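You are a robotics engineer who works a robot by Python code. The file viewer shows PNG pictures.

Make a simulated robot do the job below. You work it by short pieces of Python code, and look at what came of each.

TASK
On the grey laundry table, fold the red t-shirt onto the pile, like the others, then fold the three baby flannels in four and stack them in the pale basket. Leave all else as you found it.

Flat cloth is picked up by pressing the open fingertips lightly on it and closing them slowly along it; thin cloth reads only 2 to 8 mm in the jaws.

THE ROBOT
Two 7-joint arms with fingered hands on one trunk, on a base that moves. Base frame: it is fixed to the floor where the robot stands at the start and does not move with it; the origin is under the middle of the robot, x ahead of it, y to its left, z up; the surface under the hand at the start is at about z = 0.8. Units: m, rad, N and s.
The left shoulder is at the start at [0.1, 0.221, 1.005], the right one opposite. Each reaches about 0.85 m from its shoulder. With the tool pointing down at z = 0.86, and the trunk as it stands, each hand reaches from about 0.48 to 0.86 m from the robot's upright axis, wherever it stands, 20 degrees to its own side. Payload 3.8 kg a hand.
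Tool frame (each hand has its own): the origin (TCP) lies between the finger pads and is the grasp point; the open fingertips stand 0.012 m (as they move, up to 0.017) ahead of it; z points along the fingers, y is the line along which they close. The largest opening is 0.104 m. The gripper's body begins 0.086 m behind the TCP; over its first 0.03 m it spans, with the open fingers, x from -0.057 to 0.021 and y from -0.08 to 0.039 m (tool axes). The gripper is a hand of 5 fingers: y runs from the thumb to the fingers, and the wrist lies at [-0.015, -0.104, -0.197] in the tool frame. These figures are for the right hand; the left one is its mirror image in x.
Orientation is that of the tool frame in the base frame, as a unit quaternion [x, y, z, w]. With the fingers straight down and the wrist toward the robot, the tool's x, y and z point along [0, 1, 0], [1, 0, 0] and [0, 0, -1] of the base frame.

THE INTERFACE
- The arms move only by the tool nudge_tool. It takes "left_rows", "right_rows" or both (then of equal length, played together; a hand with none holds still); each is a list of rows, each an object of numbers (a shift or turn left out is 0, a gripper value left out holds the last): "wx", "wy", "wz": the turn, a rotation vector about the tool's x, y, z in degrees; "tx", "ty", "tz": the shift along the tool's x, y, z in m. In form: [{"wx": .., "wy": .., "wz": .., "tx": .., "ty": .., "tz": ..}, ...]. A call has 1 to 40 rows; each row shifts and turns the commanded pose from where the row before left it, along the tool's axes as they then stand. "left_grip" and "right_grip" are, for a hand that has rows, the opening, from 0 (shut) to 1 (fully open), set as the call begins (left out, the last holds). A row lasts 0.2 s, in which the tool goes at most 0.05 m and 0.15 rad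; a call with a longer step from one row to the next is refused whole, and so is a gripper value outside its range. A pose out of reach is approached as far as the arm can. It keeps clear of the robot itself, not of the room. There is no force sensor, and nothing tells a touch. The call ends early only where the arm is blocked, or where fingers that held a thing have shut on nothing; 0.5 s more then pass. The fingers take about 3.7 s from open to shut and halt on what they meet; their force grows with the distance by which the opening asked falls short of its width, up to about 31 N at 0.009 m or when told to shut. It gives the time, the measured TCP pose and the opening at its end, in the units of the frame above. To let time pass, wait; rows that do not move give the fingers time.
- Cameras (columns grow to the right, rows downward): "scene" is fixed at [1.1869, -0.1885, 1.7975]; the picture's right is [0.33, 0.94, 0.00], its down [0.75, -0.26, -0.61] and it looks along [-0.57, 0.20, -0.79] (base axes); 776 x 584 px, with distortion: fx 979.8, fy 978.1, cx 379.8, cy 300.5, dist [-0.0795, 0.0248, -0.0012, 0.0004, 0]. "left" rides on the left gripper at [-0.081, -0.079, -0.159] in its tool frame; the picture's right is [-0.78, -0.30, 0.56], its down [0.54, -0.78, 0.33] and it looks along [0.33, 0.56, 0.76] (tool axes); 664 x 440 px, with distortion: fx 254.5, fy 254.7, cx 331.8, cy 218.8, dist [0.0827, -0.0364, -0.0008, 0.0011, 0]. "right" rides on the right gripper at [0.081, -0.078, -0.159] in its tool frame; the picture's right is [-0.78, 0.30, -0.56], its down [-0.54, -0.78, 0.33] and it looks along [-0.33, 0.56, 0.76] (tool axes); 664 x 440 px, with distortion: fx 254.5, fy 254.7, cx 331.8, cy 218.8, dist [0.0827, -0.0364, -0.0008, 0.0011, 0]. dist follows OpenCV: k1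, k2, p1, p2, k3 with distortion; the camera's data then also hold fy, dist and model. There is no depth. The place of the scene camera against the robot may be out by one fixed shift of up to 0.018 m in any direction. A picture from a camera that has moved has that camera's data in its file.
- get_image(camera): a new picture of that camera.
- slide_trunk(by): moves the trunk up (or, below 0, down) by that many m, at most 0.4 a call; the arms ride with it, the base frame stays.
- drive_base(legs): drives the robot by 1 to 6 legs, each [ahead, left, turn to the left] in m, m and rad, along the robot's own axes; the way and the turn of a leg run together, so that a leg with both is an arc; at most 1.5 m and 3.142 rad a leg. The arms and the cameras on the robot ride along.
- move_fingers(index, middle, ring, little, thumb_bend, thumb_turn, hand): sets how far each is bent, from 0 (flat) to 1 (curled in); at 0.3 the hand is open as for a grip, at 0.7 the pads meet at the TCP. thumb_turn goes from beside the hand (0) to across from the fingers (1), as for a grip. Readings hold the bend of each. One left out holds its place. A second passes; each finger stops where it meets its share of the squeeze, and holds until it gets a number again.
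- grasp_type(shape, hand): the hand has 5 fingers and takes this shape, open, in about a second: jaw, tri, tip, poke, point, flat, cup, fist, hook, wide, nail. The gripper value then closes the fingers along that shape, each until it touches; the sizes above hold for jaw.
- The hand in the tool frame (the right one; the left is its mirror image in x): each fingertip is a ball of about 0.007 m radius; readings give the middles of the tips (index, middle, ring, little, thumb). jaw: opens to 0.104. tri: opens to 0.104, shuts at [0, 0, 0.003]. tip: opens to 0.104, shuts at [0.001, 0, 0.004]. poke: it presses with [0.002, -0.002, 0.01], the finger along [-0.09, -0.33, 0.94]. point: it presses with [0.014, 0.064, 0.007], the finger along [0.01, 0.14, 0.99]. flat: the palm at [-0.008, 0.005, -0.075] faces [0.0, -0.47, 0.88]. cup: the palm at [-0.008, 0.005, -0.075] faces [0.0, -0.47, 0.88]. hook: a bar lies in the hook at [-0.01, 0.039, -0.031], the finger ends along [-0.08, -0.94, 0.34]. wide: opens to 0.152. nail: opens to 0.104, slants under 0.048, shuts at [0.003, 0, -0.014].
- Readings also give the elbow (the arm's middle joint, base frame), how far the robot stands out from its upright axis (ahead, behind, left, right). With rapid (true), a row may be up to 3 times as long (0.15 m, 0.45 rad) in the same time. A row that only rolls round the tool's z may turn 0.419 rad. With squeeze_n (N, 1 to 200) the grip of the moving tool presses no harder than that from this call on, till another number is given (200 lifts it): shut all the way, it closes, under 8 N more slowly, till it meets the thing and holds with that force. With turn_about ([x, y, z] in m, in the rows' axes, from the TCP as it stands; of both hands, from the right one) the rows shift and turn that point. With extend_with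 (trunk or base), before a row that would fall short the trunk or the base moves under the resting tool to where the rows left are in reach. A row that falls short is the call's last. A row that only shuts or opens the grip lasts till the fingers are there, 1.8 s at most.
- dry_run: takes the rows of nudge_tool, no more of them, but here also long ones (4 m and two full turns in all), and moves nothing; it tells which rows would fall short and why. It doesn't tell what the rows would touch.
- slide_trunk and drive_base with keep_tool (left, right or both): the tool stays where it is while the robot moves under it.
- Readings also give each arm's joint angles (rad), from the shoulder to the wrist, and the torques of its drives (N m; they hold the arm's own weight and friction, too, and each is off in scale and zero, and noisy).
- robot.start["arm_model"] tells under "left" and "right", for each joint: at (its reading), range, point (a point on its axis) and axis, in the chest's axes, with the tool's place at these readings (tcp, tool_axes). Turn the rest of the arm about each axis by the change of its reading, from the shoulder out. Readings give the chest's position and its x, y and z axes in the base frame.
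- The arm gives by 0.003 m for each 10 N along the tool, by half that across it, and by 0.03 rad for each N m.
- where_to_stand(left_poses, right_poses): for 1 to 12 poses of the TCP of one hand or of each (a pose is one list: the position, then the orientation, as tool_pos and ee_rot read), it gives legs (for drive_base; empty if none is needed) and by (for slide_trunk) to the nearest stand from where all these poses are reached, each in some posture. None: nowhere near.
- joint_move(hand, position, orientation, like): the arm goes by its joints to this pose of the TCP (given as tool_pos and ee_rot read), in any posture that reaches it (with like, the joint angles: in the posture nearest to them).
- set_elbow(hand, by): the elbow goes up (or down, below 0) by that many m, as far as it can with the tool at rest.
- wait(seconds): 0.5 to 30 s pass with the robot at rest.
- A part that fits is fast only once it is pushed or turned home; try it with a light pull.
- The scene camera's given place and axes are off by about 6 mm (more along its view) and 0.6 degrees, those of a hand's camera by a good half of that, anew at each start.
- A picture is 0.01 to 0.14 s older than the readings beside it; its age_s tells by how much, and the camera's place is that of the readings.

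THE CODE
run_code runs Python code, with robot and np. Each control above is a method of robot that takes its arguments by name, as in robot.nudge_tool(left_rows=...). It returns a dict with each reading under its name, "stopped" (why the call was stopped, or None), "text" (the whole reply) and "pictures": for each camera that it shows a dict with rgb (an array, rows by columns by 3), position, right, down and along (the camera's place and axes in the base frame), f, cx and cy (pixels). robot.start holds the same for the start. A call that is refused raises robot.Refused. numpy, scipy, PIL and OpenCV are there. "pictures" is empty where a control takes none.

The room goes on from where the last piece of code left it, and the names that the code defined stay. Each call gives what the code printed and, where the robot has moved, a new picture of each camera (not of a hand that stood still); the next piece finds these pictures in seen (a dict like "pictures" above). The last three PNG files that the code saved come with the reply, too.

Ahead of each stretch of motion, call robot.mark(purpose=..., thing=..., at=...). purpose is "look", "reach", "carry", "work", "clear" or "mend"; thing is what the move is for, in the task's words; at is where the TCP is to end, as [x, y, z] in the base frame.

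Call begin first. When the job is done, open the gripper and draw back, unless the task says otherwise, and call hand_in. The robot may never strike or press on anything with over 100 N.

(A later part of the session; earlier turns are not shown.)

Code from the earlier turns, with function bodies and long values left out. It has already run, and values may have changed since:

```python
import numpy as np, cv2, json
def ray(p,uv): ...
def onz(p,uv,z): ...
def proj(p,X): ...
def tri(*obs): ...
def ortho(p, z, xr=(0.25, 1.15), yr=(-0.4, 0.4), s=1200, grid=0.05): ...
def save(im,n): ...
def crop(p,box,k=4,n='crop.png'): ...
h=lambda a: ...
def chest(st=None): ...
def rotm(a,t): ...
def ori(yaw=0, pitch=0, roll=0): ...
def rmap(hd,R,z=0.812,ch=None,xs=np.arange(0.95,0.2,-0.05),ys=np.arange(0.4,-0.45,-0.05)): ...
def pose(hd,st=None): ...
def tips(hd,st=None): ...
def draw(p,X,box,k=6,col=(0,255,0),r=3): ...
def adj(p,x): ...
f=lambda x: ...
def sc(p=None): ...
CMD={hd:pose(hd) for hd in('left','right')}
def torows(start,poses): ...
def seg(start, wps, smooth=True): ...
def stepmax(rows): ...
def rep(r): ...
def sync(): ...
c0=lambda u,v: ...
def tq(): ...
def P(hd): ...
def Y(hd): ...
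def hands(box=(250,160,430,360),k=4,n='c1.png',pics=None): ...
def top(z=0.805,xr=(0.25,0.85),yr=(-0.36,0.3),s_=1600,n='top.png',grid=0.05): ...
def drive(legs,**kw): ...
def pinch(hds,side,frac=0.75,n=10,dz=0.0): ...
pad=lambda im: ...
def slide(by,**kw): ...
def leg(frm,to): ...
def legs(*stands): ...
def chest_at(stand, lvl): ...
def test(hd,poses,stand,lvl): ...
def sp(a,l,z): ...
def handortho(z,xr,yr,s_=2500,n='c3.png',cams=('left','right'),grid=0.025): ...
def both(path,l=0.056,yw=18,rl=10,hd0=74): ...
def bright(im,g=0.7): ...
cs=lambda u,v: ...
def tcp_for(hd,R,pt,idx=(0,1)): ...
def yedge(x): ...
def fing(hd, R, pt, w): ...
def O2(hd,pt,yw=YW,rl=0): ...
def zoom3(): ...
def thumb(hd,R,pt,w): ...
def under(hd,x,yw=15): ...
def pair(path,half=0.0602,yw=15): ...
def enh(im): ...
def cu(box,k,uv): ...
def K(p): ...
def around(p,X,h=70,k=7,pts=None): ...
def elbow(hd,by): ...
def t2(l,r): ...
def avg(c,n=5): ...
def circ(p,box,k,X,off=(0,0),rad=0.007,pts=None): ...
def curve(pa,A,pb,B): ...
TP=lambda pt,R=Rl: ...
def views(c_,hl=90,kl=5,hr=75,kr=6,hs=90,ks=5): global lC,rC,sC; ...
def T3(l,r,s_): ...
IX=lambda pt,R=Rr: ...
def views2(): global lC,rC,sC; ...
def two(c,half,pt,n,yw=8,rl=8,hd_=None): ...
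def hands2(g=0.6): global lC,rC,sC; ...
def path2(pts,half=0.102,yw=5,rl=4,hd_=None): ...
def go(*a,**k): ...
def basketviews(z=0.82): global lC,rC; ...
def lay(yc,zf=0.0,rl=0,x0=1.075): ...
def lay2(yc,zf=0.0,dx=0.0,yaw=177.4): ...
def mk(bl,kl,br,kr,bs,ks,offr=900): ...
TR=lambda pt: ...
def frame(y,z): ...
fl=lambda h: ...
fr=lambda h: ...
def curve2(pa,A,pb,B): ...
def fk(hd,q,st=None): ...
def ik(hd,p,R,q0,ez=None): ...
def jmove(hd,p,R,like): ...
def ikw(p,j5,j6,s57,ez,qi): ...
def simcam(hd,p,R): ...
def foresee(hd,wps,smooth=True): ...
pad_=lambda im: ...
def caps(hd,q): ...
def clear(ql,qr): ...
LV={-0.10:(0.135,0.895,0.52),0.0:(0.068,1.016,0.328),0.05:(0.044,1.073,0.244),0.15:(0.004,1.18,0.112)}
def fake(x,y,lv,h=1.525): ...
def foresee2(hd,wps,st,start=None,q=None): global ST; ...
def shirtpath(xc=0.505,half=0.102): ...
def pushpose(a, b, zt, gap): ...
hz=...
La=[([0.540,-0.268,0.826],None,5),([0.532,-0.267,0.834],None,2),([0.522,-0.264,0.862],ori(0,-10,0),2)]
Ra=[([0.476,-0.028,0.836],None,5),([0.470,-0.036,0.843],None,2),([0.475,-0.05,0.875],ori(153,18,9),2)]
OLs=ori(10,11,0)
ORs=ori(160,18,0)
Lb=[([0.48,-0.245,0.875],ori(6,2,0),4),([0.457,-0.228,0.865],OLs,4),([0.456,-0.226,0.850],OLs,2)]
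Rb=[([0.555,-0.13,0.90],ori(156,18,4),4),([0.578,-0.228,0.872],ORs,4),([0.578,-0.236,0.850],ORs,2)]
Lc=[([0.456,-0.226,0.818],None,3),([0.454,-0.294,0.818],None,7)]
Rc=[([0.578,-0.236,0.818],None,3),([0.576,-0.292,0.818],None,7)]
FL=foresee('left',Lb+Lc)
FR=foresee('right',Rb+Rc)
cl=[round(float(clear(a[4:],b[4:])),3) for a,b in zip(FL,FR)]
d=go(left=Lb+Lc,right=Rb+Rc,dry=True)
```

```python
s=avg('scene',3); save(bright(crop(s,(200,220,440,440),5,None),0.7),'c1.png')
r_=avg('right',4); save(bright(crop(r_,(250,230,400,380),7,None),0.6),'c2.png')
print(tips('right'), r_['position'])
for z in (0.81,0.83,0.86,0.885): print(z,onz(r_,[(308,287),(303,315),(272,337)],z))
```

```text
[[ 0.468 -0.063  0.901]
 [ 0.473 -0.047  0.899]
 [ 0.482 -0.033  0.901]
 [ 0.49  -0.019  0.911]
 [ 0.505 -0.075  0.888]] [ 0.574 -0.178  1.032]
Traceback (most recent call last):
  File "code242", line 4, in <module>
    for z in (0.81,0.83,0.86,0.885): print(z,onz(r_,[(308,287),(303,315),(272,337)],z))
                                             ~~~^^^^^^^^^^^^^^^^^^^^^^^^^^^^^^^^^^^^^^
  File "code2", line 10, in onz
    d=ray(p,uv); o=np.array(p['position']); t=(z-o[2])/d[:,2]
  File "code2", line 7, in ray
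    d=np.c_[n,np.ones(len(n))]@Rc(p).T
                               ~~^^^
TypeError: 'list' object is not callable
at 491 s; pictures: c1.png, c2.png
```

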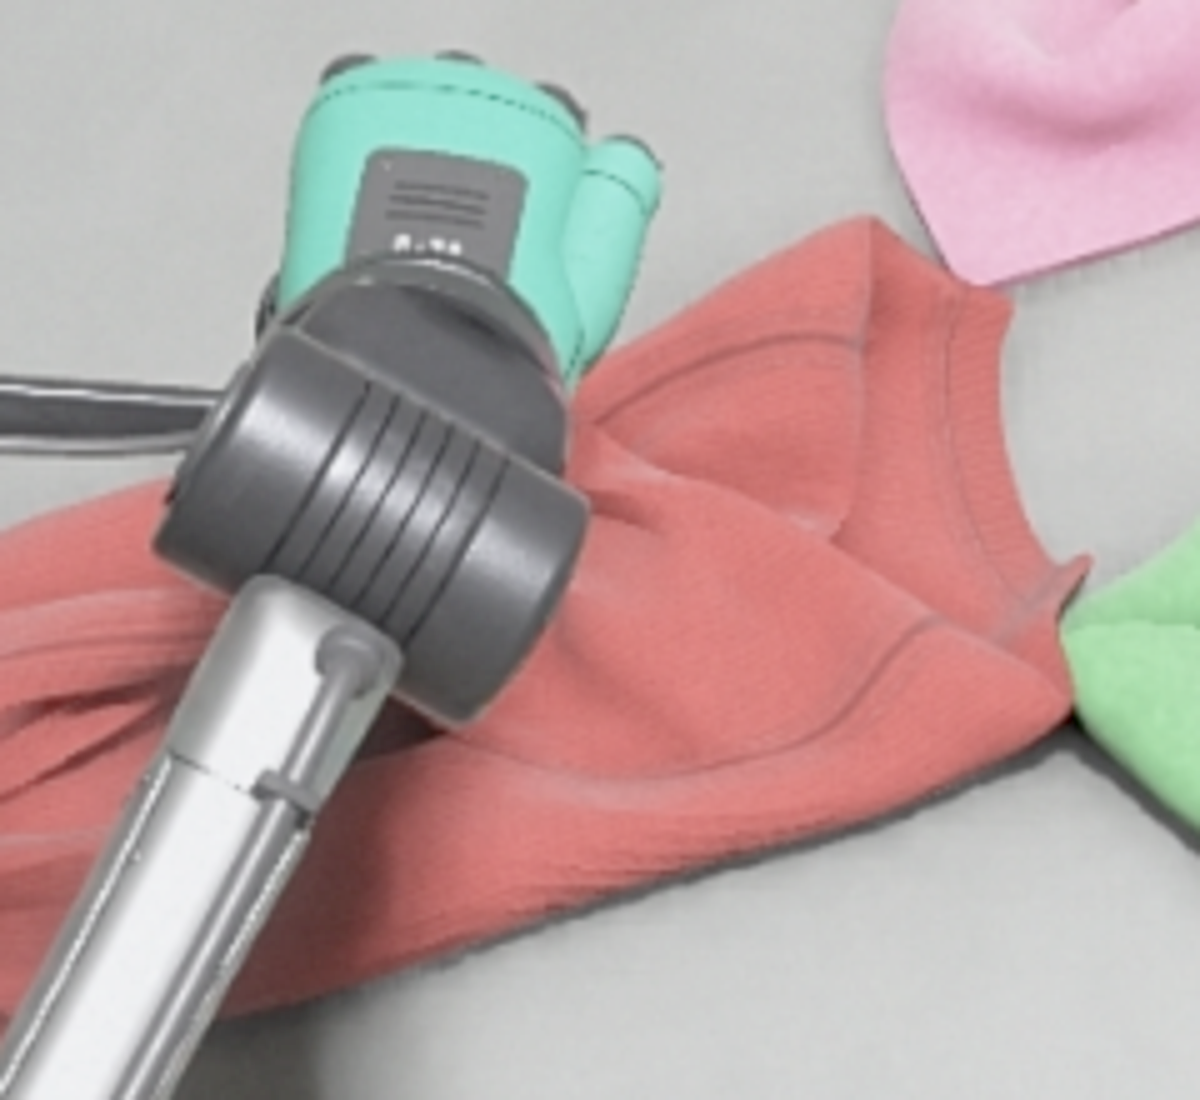

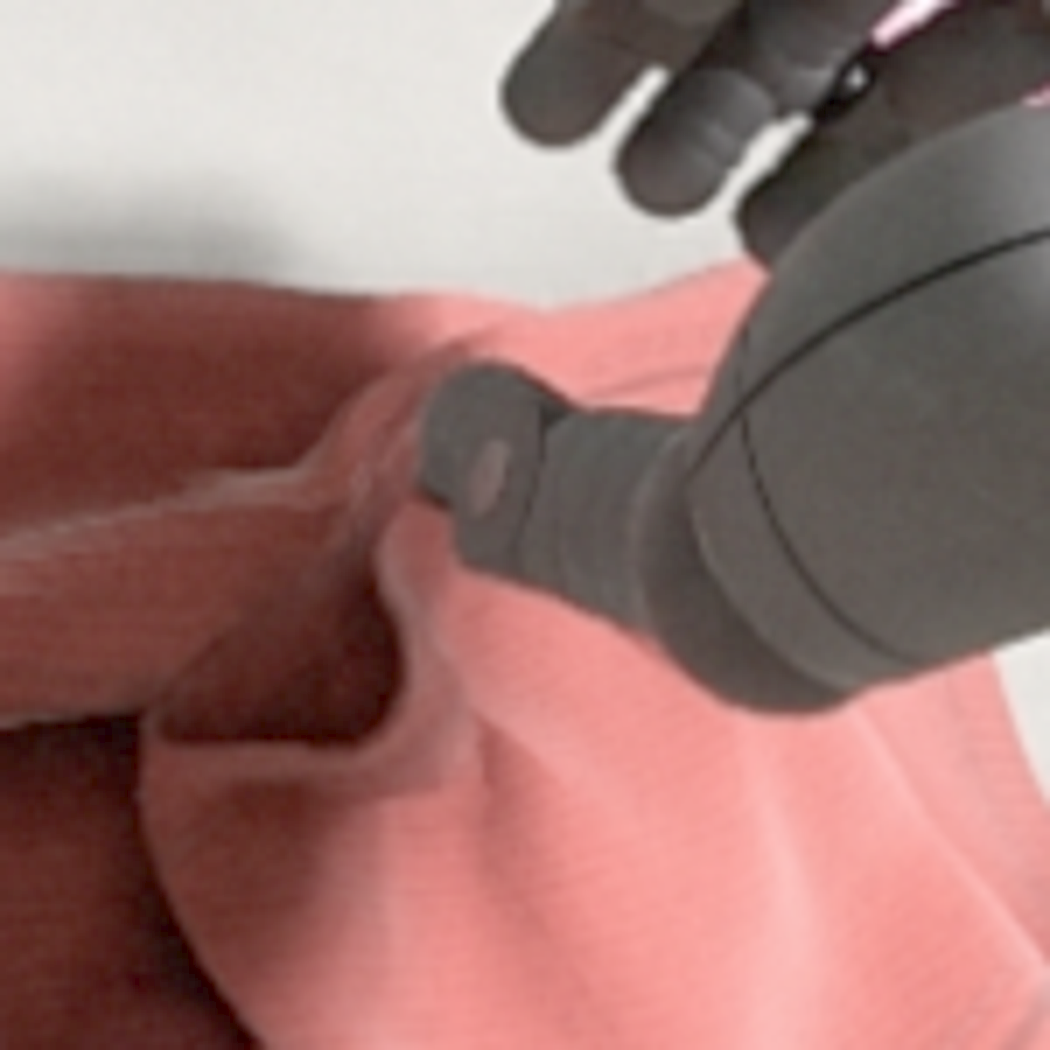

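```python
def Rc(p): return np.array([p['right'],p['down'],p['along']],float).T
print(onz(r_,[(308,287),(272,337)],0.825), proj(r_,tips('right')[[0,4]]))
Lw=[([0.472,-0.238,0.875],ori(7,6,0),3),([0.457,-0.228,0.865],OLs,4),([0.456,-0.226,0.850],OLs,2)]
Rw=[([0.56,-0.135,0.90],ori(157,18,3),3),([0.578,-0.228,0.872],ORs,4),([0.578,-0.236,0.850],ORs,2)]
FL=foresee('left',Lw); FR=foresee('right',Rw); cl=[round(float(clear(a[4:],b[4:])),3) for a,b in zip(FL,FR)]; print(cl)
d=go(left=Lw,right=Rw,dry=True)
if 'every row is in reach' in d['text'] and min(cl)>0.02:
    r=go(left=Lw,right=Rw,lg=0.05,rg=0.05)
    s=top(0.806,(0.35,0.75),(-0.36,0.15),2000)
    handortho(0.808,(0.40,0.64),(-0.35,-0.15),2500,cams=('left','right'))
```

```text
[[ 0.469 -0.041  0.825]
 [ 0.513 -0.084  0.825]] [[328.804 240.925]
 [318.591 292.372]]
[0.058, 0.051, 0.048, 0.041, 0.038, 0.041, 0.045, 0.046, 0.047]
{'left_rows': array([0.013, 0.063]), 'right_rows': array([0.039, 0.024])}
every row is in reach
left fingertips at the last pose, as now bent (base frame): [[0.475, -0.23, 0.849], [0.474, -0.213, 0.849], [0.47, -0.197, 0.853], [0.467, -0.181, 0.866], [0.437, -0.23, 0.843]]
right fingertips at the last pose, as now bent (base frame): [[0.558, -0.235, 0.85], [0.563, -0.219, 0.851], [0.57, -0.205, 0.854], [0.576, -0.191, 0.867], [0.596, -0.243, 0.839]]
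t 493.0 stopped None base [0.5114, -0.6606, 1.525]
  left [ 0.455 -0.227  0.85 ] dev mm [-0.7 -0.9 -0.5] deg [ 0.1 -0.1 -0.4] w 0.003 [0.68, 0.68, 0.68, 0.68, 0.69, 1.0]
  right [ 0.578 -0.237  0.848] dev mm [ 0.4 -1.1 -2.2] deg [-0.2 -0.2 -0.2] w 0.0053 [0.68, 0.68, 0.68, 0.68, 0.68, 1.0]
at 493 s; pictures: scene, right, left, top.png, c3.png
```

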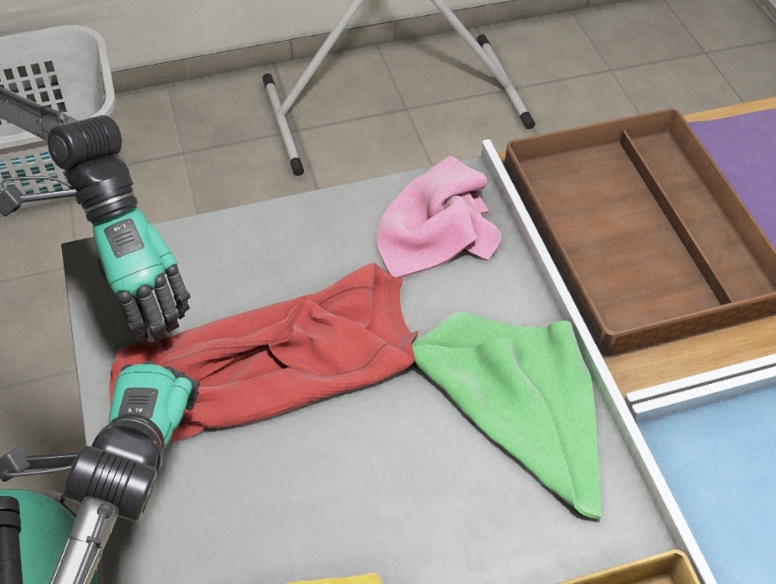

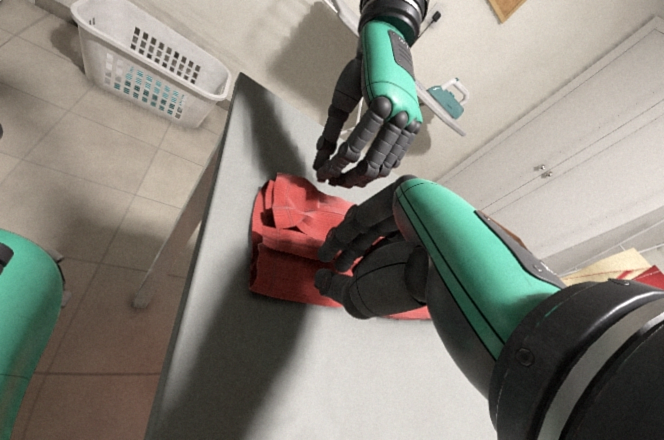

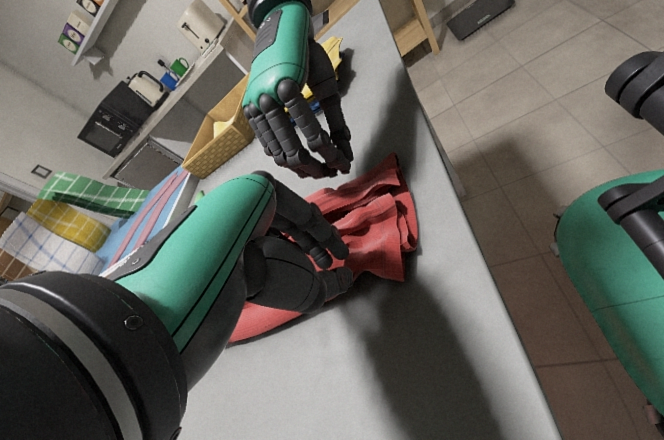

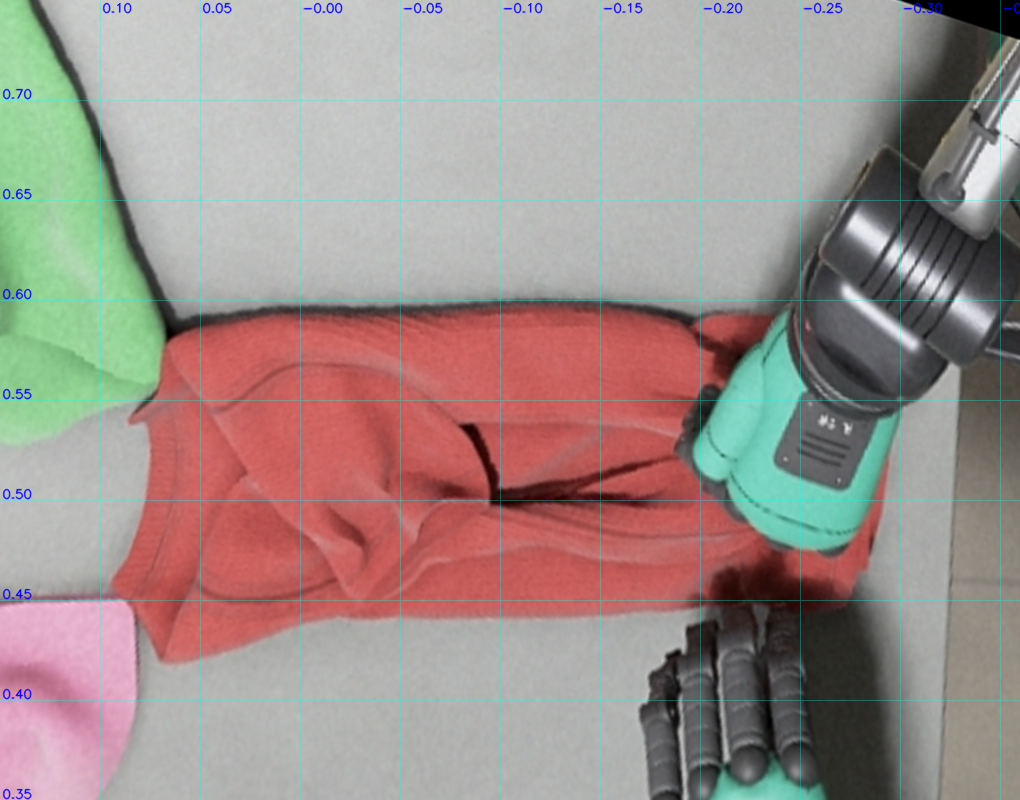

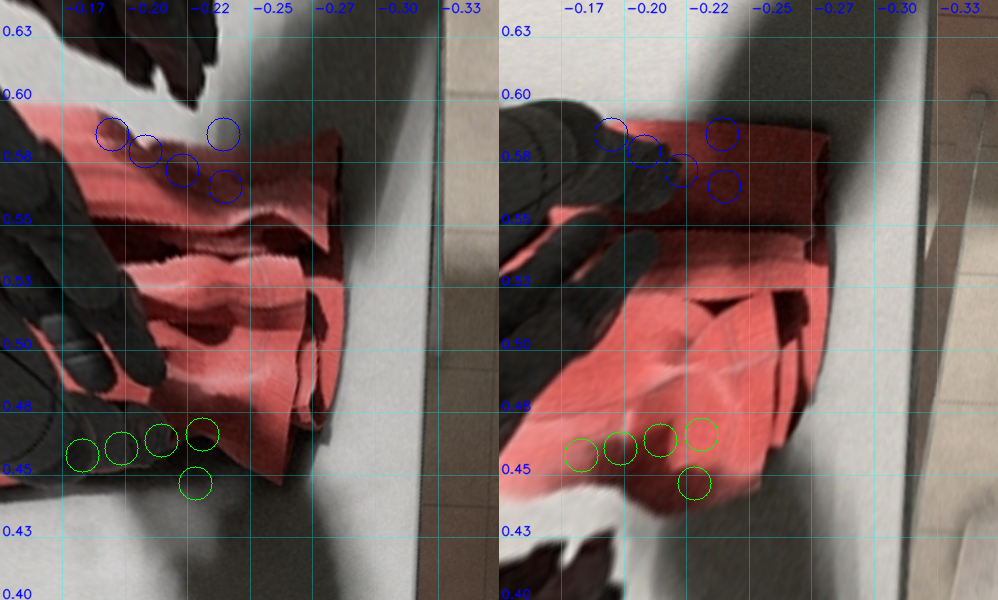

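```python
wl=[([0.468,-0.228,0.832],None,2),([0.468,-0.228,0.8205],None,3)]; wr=[([0.573,-0.237,0.832],None,2),([0.573,-0.237,0.8185],None,3)]
wl2=[([0.467,-0.293,0.8205],None,8)]; wr2=[([0.571,-0.298,0.8185],None,8)]
FL=foresee('left',wl+wl2); FR=foresee('right',wr+wr2); cl=[round(float(clear(a[4:],b[4:])),3) for a,b in zip(FL,FR)]; print(min(cl),FL[-1],FR[-1])
d=go(left=wl+wl2,right=wr+wr2,dry=True)
if 'every row is in reach' in d['text'] and min(cl)>0.02:
    r=go(left=wl,right=wr); tq()
    dev=[pose(hd)[0][2]-CMD[hd][0][2] for hd in('left','right')]; print(dev)
```

```text
0.028 [ 0.043 -0.469  0.982  0.     0.878  1.17  -0.925  2.372  1.462 -0.842 -0.37 ] [ 1.009 -0.503  1.013  0.     1.191  1.227 -1.346  2.406  1.333 -0.534 -0.185]
{'left_rows': array([0.014, 0.   ]), 'right_rows': array([0.013, 0.   ])}
every row is in reach
left fingertips at the last pose, as now bent (base frame): [[0.477, -0.298, 0.818], [0.475, -0.281, 0.818], [0.471, -0.266, 0.822], [0.469, -0.25, 0.834], [0.457, -0.296, 0.815]]
right fingertips at the last pose, as now bent (base frame): [[0.559, -0.3, 0.816], [0.565, -0.284, 0.816], [0.571, -0.27, 0.82], [0.578, -0.256, 0.832], [0.579, -0.301, 0.811]]
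t 494.5 stopped None base [0.5114, -0.6606, 1.525]
  left [ 0.467 -0.229  0.82 ] dev mm [-0.6 -0.5 -0.7] deg [ 0.1 -0.1 -0.3] w 0.003 [0.68, 0.68, 0.68, 0.68, 0.69, 1.0]
  right [ 0.574 -0.238  0.818] dev mm [ 0.7 -0.7 -0.4] deg [-0.1 -0.1 -0.2] w 0.0056 [0.68, 0.68, 0.68, 0.68, 0.68, 1.0]
    left [10.27, 3.37, 6.52, 3.23, 0.35, 0.81, 0.05] tipz [0.81  0.811 0.814 0.828 0.807]
    right [9.69, 2.51, 5.56, 1.9, 0.04, 0.43, -0.06] tipz [0.81  0.811 0.814 0.827 0.806]
[np.float64(-0.0007000000000000339), np.float64(-0.00039999999999995595)]
at 494 s; pictures: scene, right, left
```

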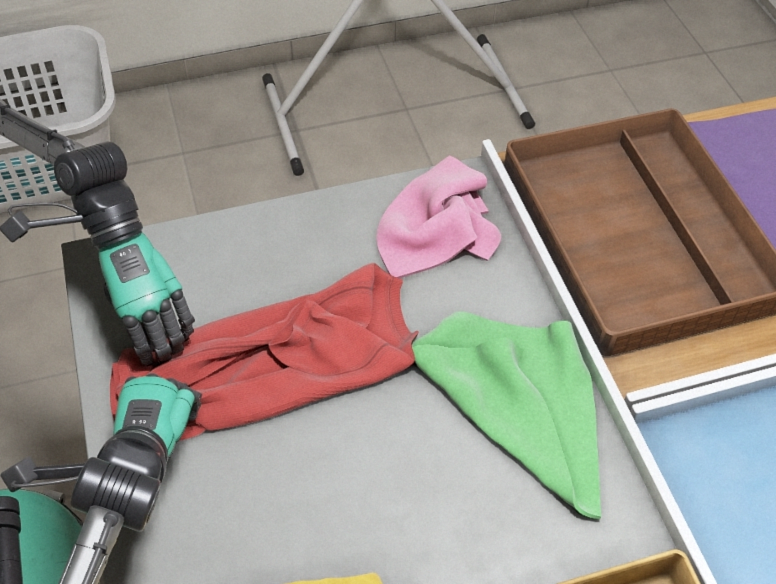

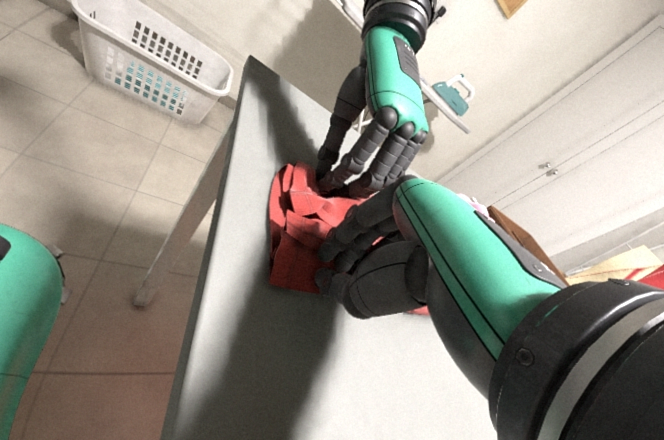

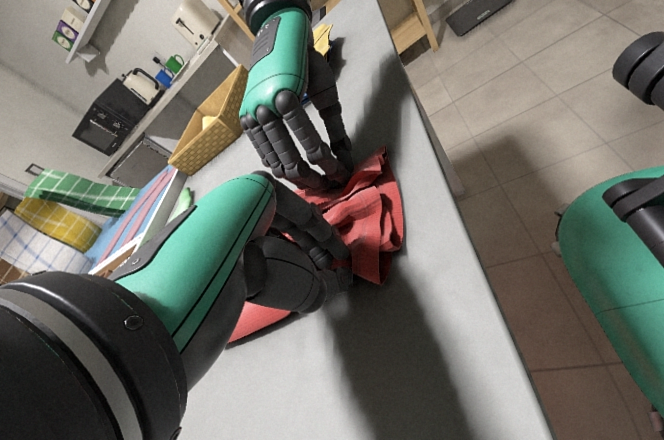

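```python
robot.mark(purpose='work',thing='red t-shirt, draw the hem to the table edge',at=[0.571,-0.297,0.8185])
wl2=[([0.468,-0.229,0.8172],None,2),([0.467,-0.291,0.8172],None,9)]; wr2=[([0.573,-0.238,0.8180],None,2),([0.571,-0.297,0.8180],None,9)]
r=go(left=wl2,right=wr2,smooth=False); tq()
s=top(0.806,(0.35,0.75),(-0.38,0.15),2000)
handortho(0.805,(0.40,0.64),(-0.39,-0.19),2500,cams=('left','right'))
```

```text
t 497.1 stopped None base [0.5114, -0.6606, 1.525]
  left [ 0.466 -0.292  0.817] dev mm [-0.7 -1.1 -0.5] deg [ 0.3 -0.1 -0.3] w 0.0032 [0.68, 0.68, 0.68, 0.68, 0.69, 1.0]
  right [ 0.571 -0.296  0.818] dev mm [ 0.2  0.7 -0.1] deg [ 0.1 -0.3 -0.1] w 0.0065 [0.68, 0.68, 0.68, 0.68, 0.67, 1.0]
    left [7.97, 4.71, 5.5, 2.78, 0.38, 0.9, -0.02] tipz [0.807 0.808 0.811 0.825 0.804]
    right [7.3, 2.98, 4.31, 2.09, 0.27, 0.22, -0.08] tipz [0.81  0.811 0.814 0.827 0.805]
at 497 s; pictures: scene, right, left, top.png, c3.png
```

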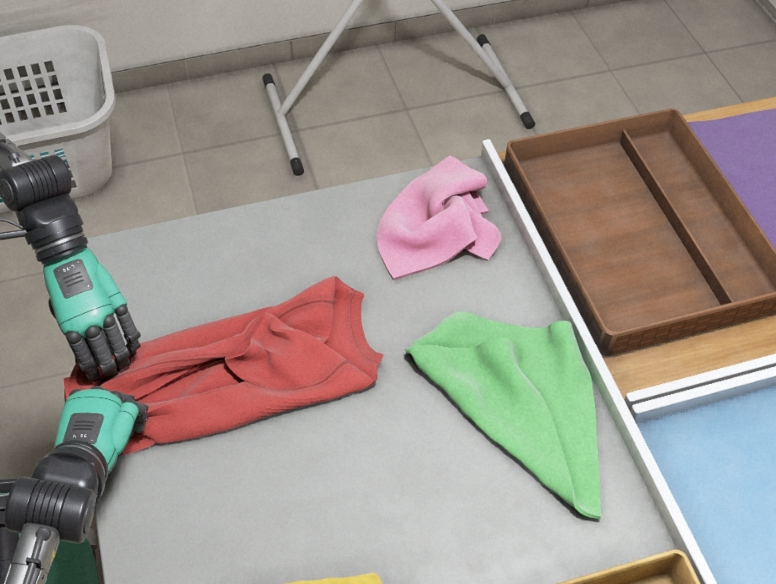

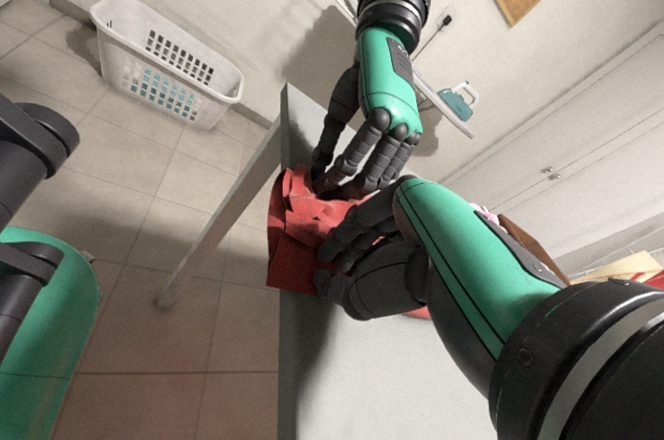

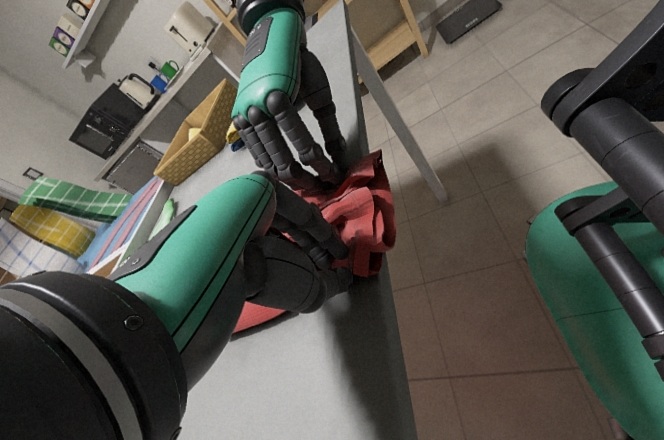

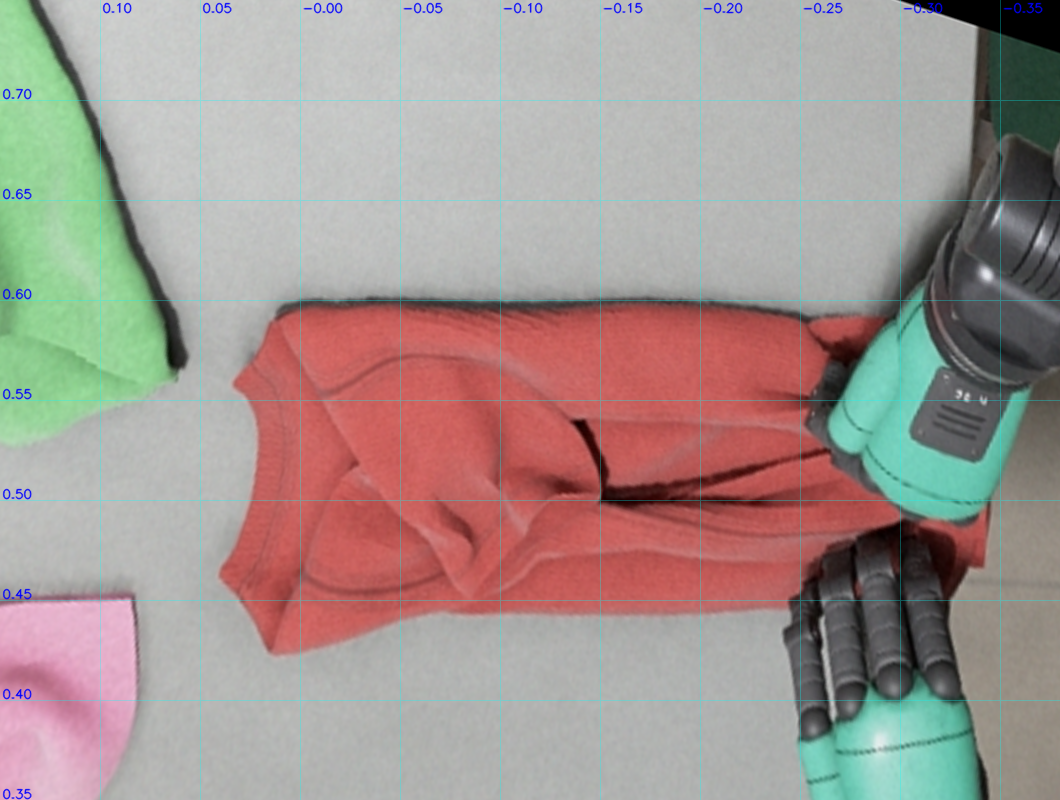

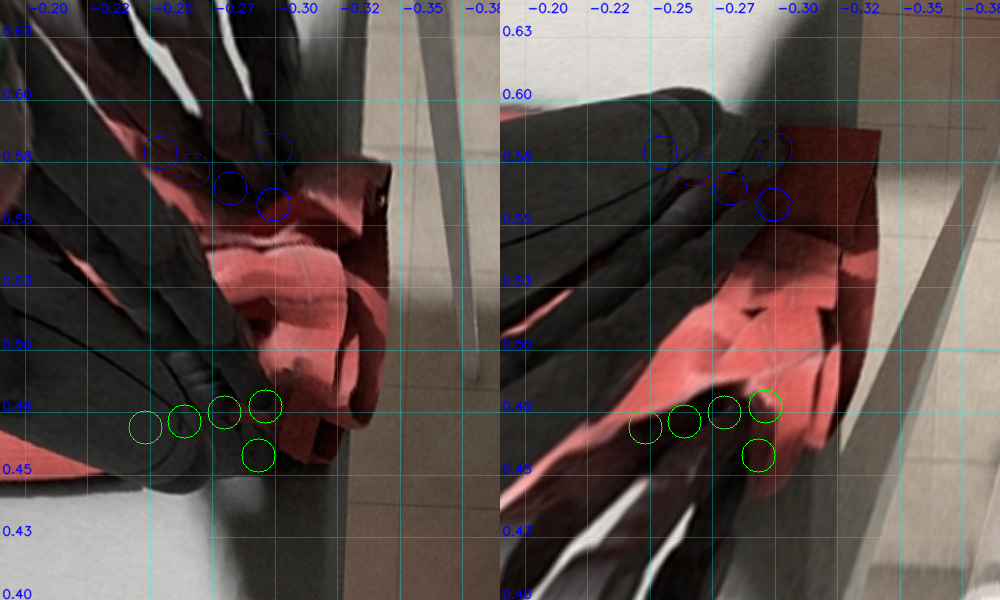

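```python
def summ(F): return 'ez %.3f err %.3f q4max %.2f q6 %.2f..%.2f q1 %.2f..%.2f'%(F[:,2].min(),F[:,3].max(),F[:,7].max(),F[:,9].min(),F[:,9].max(),F[:,4].min(),F[:,4].max())
SL,SR=ori(87.4-19,0,-9),ori(87.4+19,0,9)
wl=[([0.4665,-0.305,0.8172],None,3),([0.466,-0.303,0.845],None,2),([0.455,-0.24,0.90],ori(25,8,-2),4),([0.445,-0.10,0.915],ori(52,2,-6),5),([0.447,-0.005,0.872],SL,4),([0.448,0.001,0.845],None,2)]
wr=[([0.5706,-0.306,0.818],None,3),([0.572,-0.304,0.845],None,2),([0.585,-0.24,0.90],ori(148,12,2),4),([0.585,-0.10,0.915],ori(122,3,6),5),([0.574,-0.008,0.872],SR,4),([0.572,-0.002,0.845],None,2)]
dl=[([0.448,0.001,0.814],None,3)]; dr=[([0.572,-0.002,0.814],None,3)]
FL=foresee('left',wl+dl); FR=foresee('right',wr+dr); print(summ(FL),FL[-1]); print(summ(FR),FR[-1])
print([round(float(clear(a[4:],b[4:])),3) for a,b in zip(FL,FR)])
d=go(left=wl+dl,right=wr+dr,dry=True)
print(LV)
```

```text
ez 0.964 err 0.000 q4max 2.44 q6 -1.27..-0.82 q1 0.84..1.36 [ 0.17  -0.34   0.964  0.     1.277  0.577 -1.012  1.422  1.002 -1.085  0.421]
ez 1.008 err 0.000 q4max 2.47 q6 -1.10..-0.52 q1 1.20..1.60 [ 0.859 -0.34   1.008  0.     1.51   0.474 -1.358  1.342  1.082 -0.962  0.628]
[0.028, 0.028, 0.028, 0.029, 0.03, 0.034, 0.041, 0.048, 0.053, 0.058, 0.063, 0.066, 0.069, 0.07, 0.069, 0.053, 0.037, 0.024, 0.022, 0.021, 0.021, 0.021, 0.021]
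{'left_rows': array([0.032, 0.096]), 'right_rows': array([0.031, 0.095])}
every row is in reach
left fingertips at the last pose, as now bent (base frame): [[0.458, 0.006, 0.81], [0.443, 0.013, 0.808], [0.427, 0.019, 0.809], [0.412, 0.028, 0.818], [0.445, -0.01, 0.81]]
right fingertips at the last pose, as now bent (base frame): [[0.563, 0.006, 0.809], [0.579, 0.01, 0.807], [0.595, 0.015, 0.808], [0.611, 0.022, 0.818], [0.574, -0.013, 0.81]]
{-0.1: (0.135, 0.895, 0.52), 0.0: (0.068, 1.016, 0.328), 0.05: (0.044, 1.073, 0.244), 0.15: (0.004, 1.18, 0.112)}
at 497 s; pictures: scene
```

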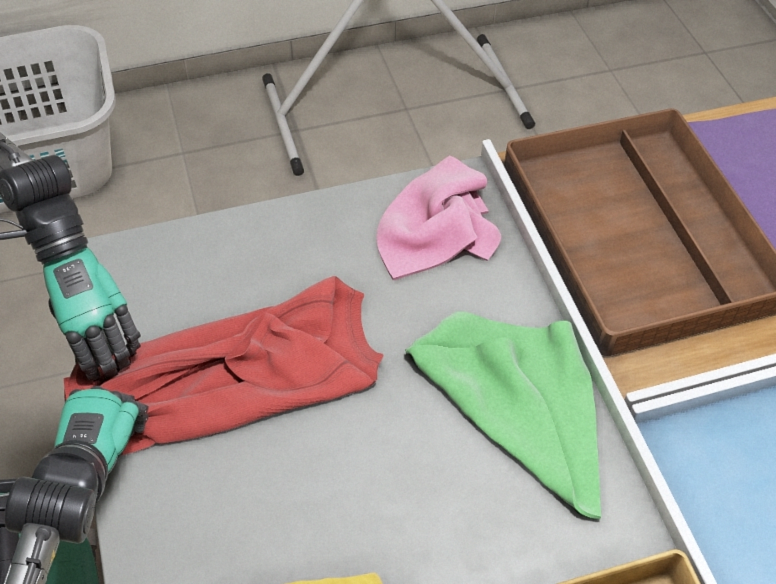

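```python
r=go(left=wl[:1],right=wr[:1],smooth=False)
robot.mark(purpose='reach',thing='red t-shirt, both shoulders',at=[0.572,-0.002,0.815])
r=go(left=wl[1:3],right=wr[1:3])
handortho(0.805,(0.40,0.64),(-0.39,-0.19),2500,n='c4.png',cams=('left','right'))
if not r['stopped']:
    r=go(left=wl[3:],right=wr[3:],lg=0.028/0.104,rg=0.028/0.104)
    handortho(0.806,(0.39,0.63),(-0.08,0.08),3500,cams=('left','right'))
    s=top(0.806,(0.35,0.75),(-0.38,0.15),2000)
```

```text
t 498.3 stopped None base [0.5114, -0.6606, 1.525]
  left [ 0.465 -0.306  0.817] dev mm [-1.3 -1.2 -0.7] deg [ 0.2 -0.1 -0.3] w 0.0032 [0.68, 0.68, 0.68, 0.68, 0.69, 1.0]
  right [ 0.57  -0.306  0.818] dev mm [-0.4 -0.1 -0.3] deg [-0.  -0.2 -0.1] w 0.0067 [0.68, 0.68, 0.68, 0.68, 0.67, 1.0]
t 500.1 stopped None base [0.5114, -0.6605, 1.525]
  left [ 0.453 -0.24   0.899] dev mm [-1.6 -0.5 -1.2] deg [-0.1  0.2 -0.1] w 0.0032 [0.68, 0.68, 0.68, 0.68, 0.69, 1.0]
  right [ 0.585 -0.24   0.899] dev mm [ 0.   0.4 -1.4] deg [ 0.  -0.2  0. ] w 0.0045 [0.68, 0.68, 0.68, 0.68, 0.68, 1.0]
t 502.8 stopped None base [0.5114, -0.6605, 1.525]
  left [0.448 0.    0.844] dev mm [ 0.2 -0.6 -1. ] deg [ 0.1 -0.2 -0.2] w 0.0238 [0.59, 0.59, 0.59, 0.6, 0.61, 1.0]
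  right [ 0.572 -0.002  0.843] dev mm [ 0.   0.  -2.3] deg [ 0.2 -0.3  0.2] w 0.0271 [0.59, 0.59, 0.59, 0.59, 0.6, 1.0]
at 503 s; pictures: scene, right, left, c4.png, c3.png, top.png
```

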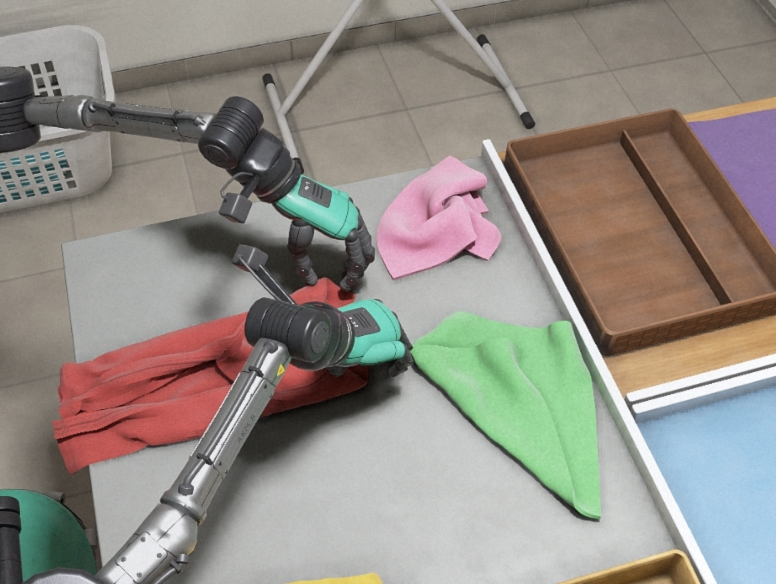

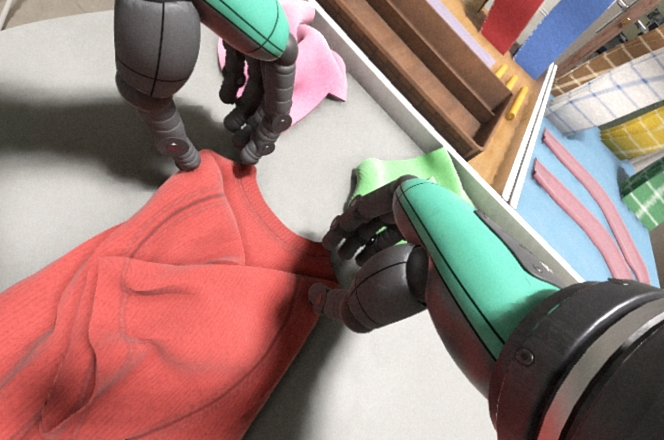

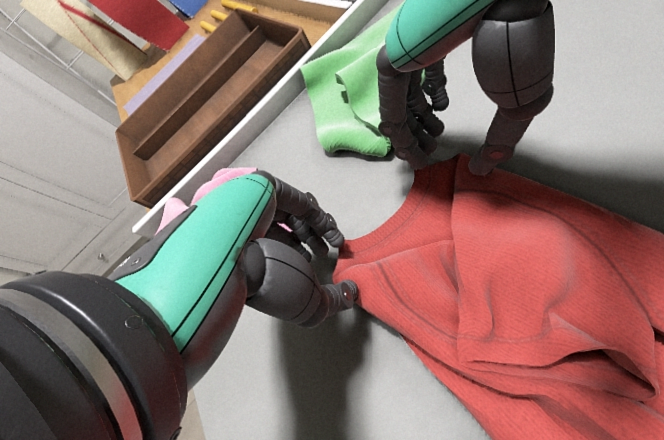

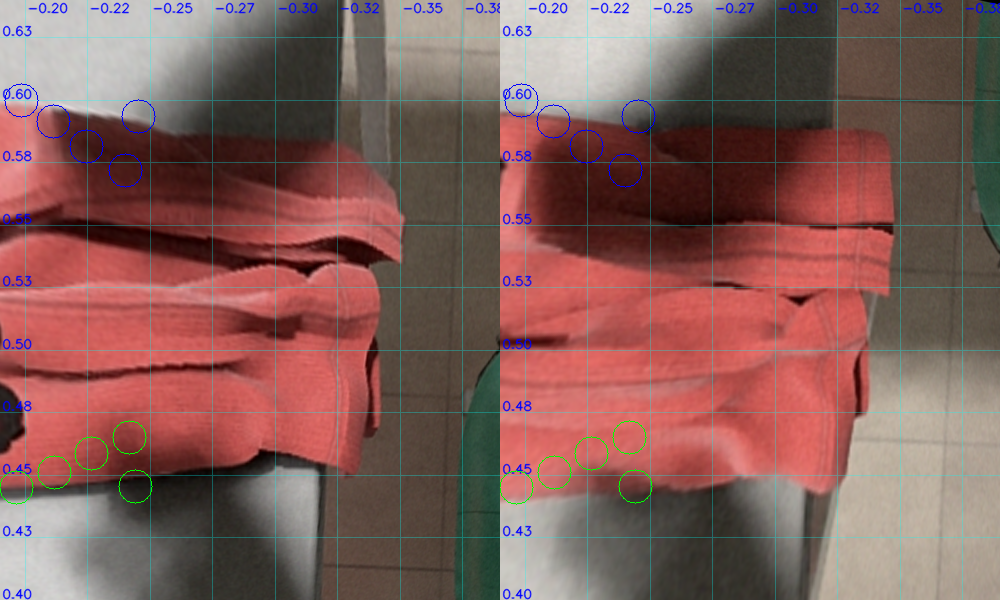

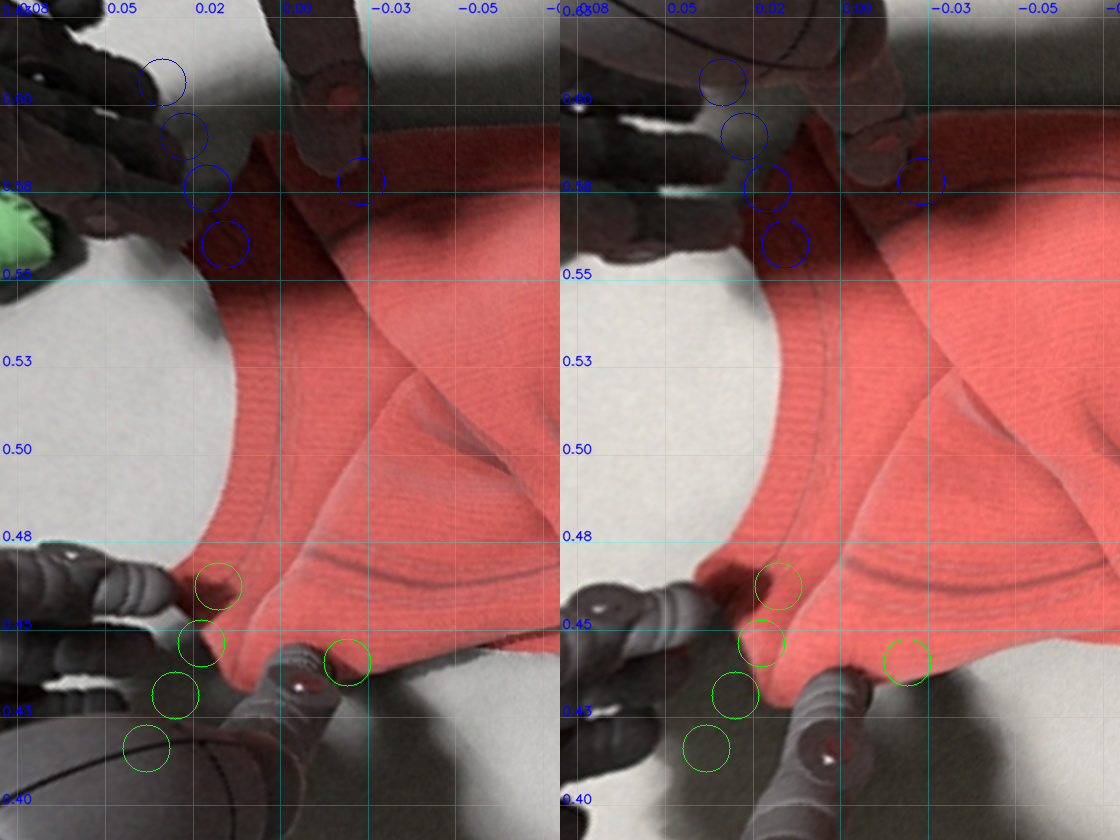

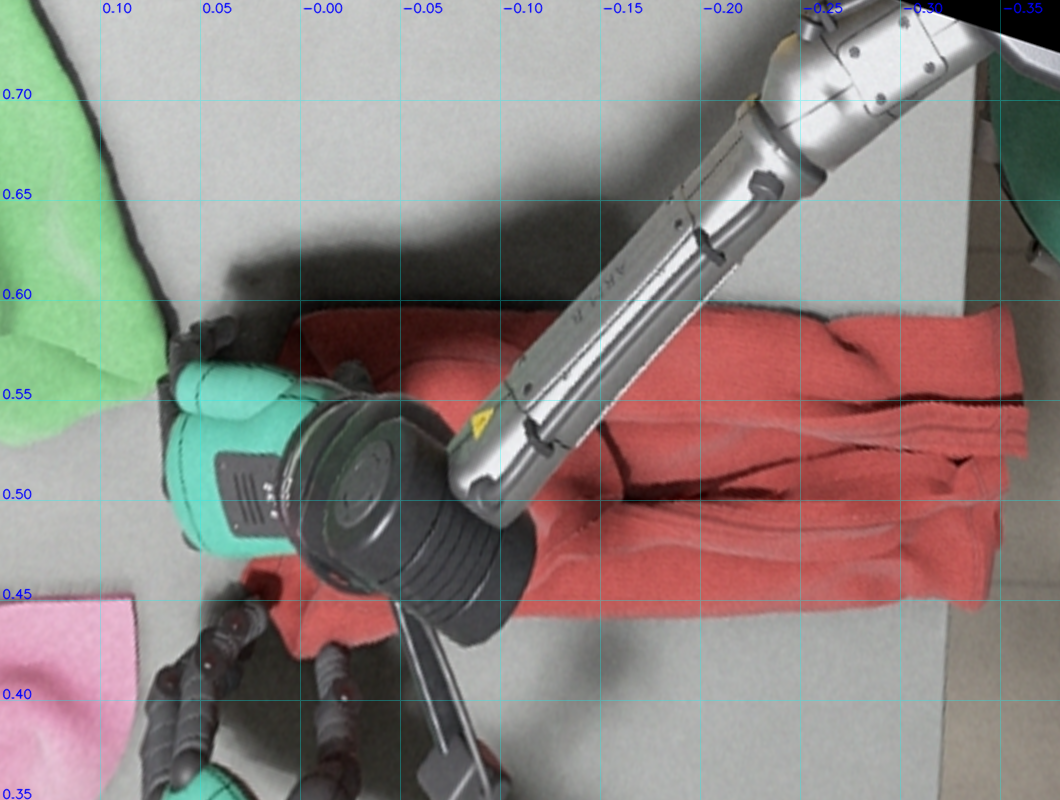

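```python
GL1=avg('left',2)
r=go(left=[([0.452,0.010,0.826],None,3),([0.452,0.010,0.8135],None,3)],right=[([0.574,0.007,0.826],None,3),([0.574,0.007,0.8155],None,3)]); tq()
hz('c1.png',bl=(270,120,520,370),br=(144,120,394,370),k=4,g=0.55)
```

```text
t 504.5 stopped None base [0.5114, -0.6606, 1.525]
  left [0.452 0.008 0.816] dev mm [-0.2 -1.9  2.1] deg [ 0.2 -0.3 -0.2] w 0.029 [0.59, 0.59, 0.59, 0.6, 0.58, 1.0]
  right [0.574 0.006 0.819] dev mm [-0.1 -0.6  3.4] deg [ 0.3 -0.2  0.2] w 0.0274 [0.59, 0.59, 0.59, 0.59, 0.6, 1.0]
    left [14.38, 0.56, 4.72, 2.52, -0.06, 0.33, -0.06] tipz [0.804 0.802 0.803 0.814 0.807]
    right [14.33, 0.04, 4.26, 0.62, -0.23, 0.06, -0.21] tipz [0.809 0.806 0.808 0.818 0.809]
at 505 s; pictures: scene, right, left, c1.png
```

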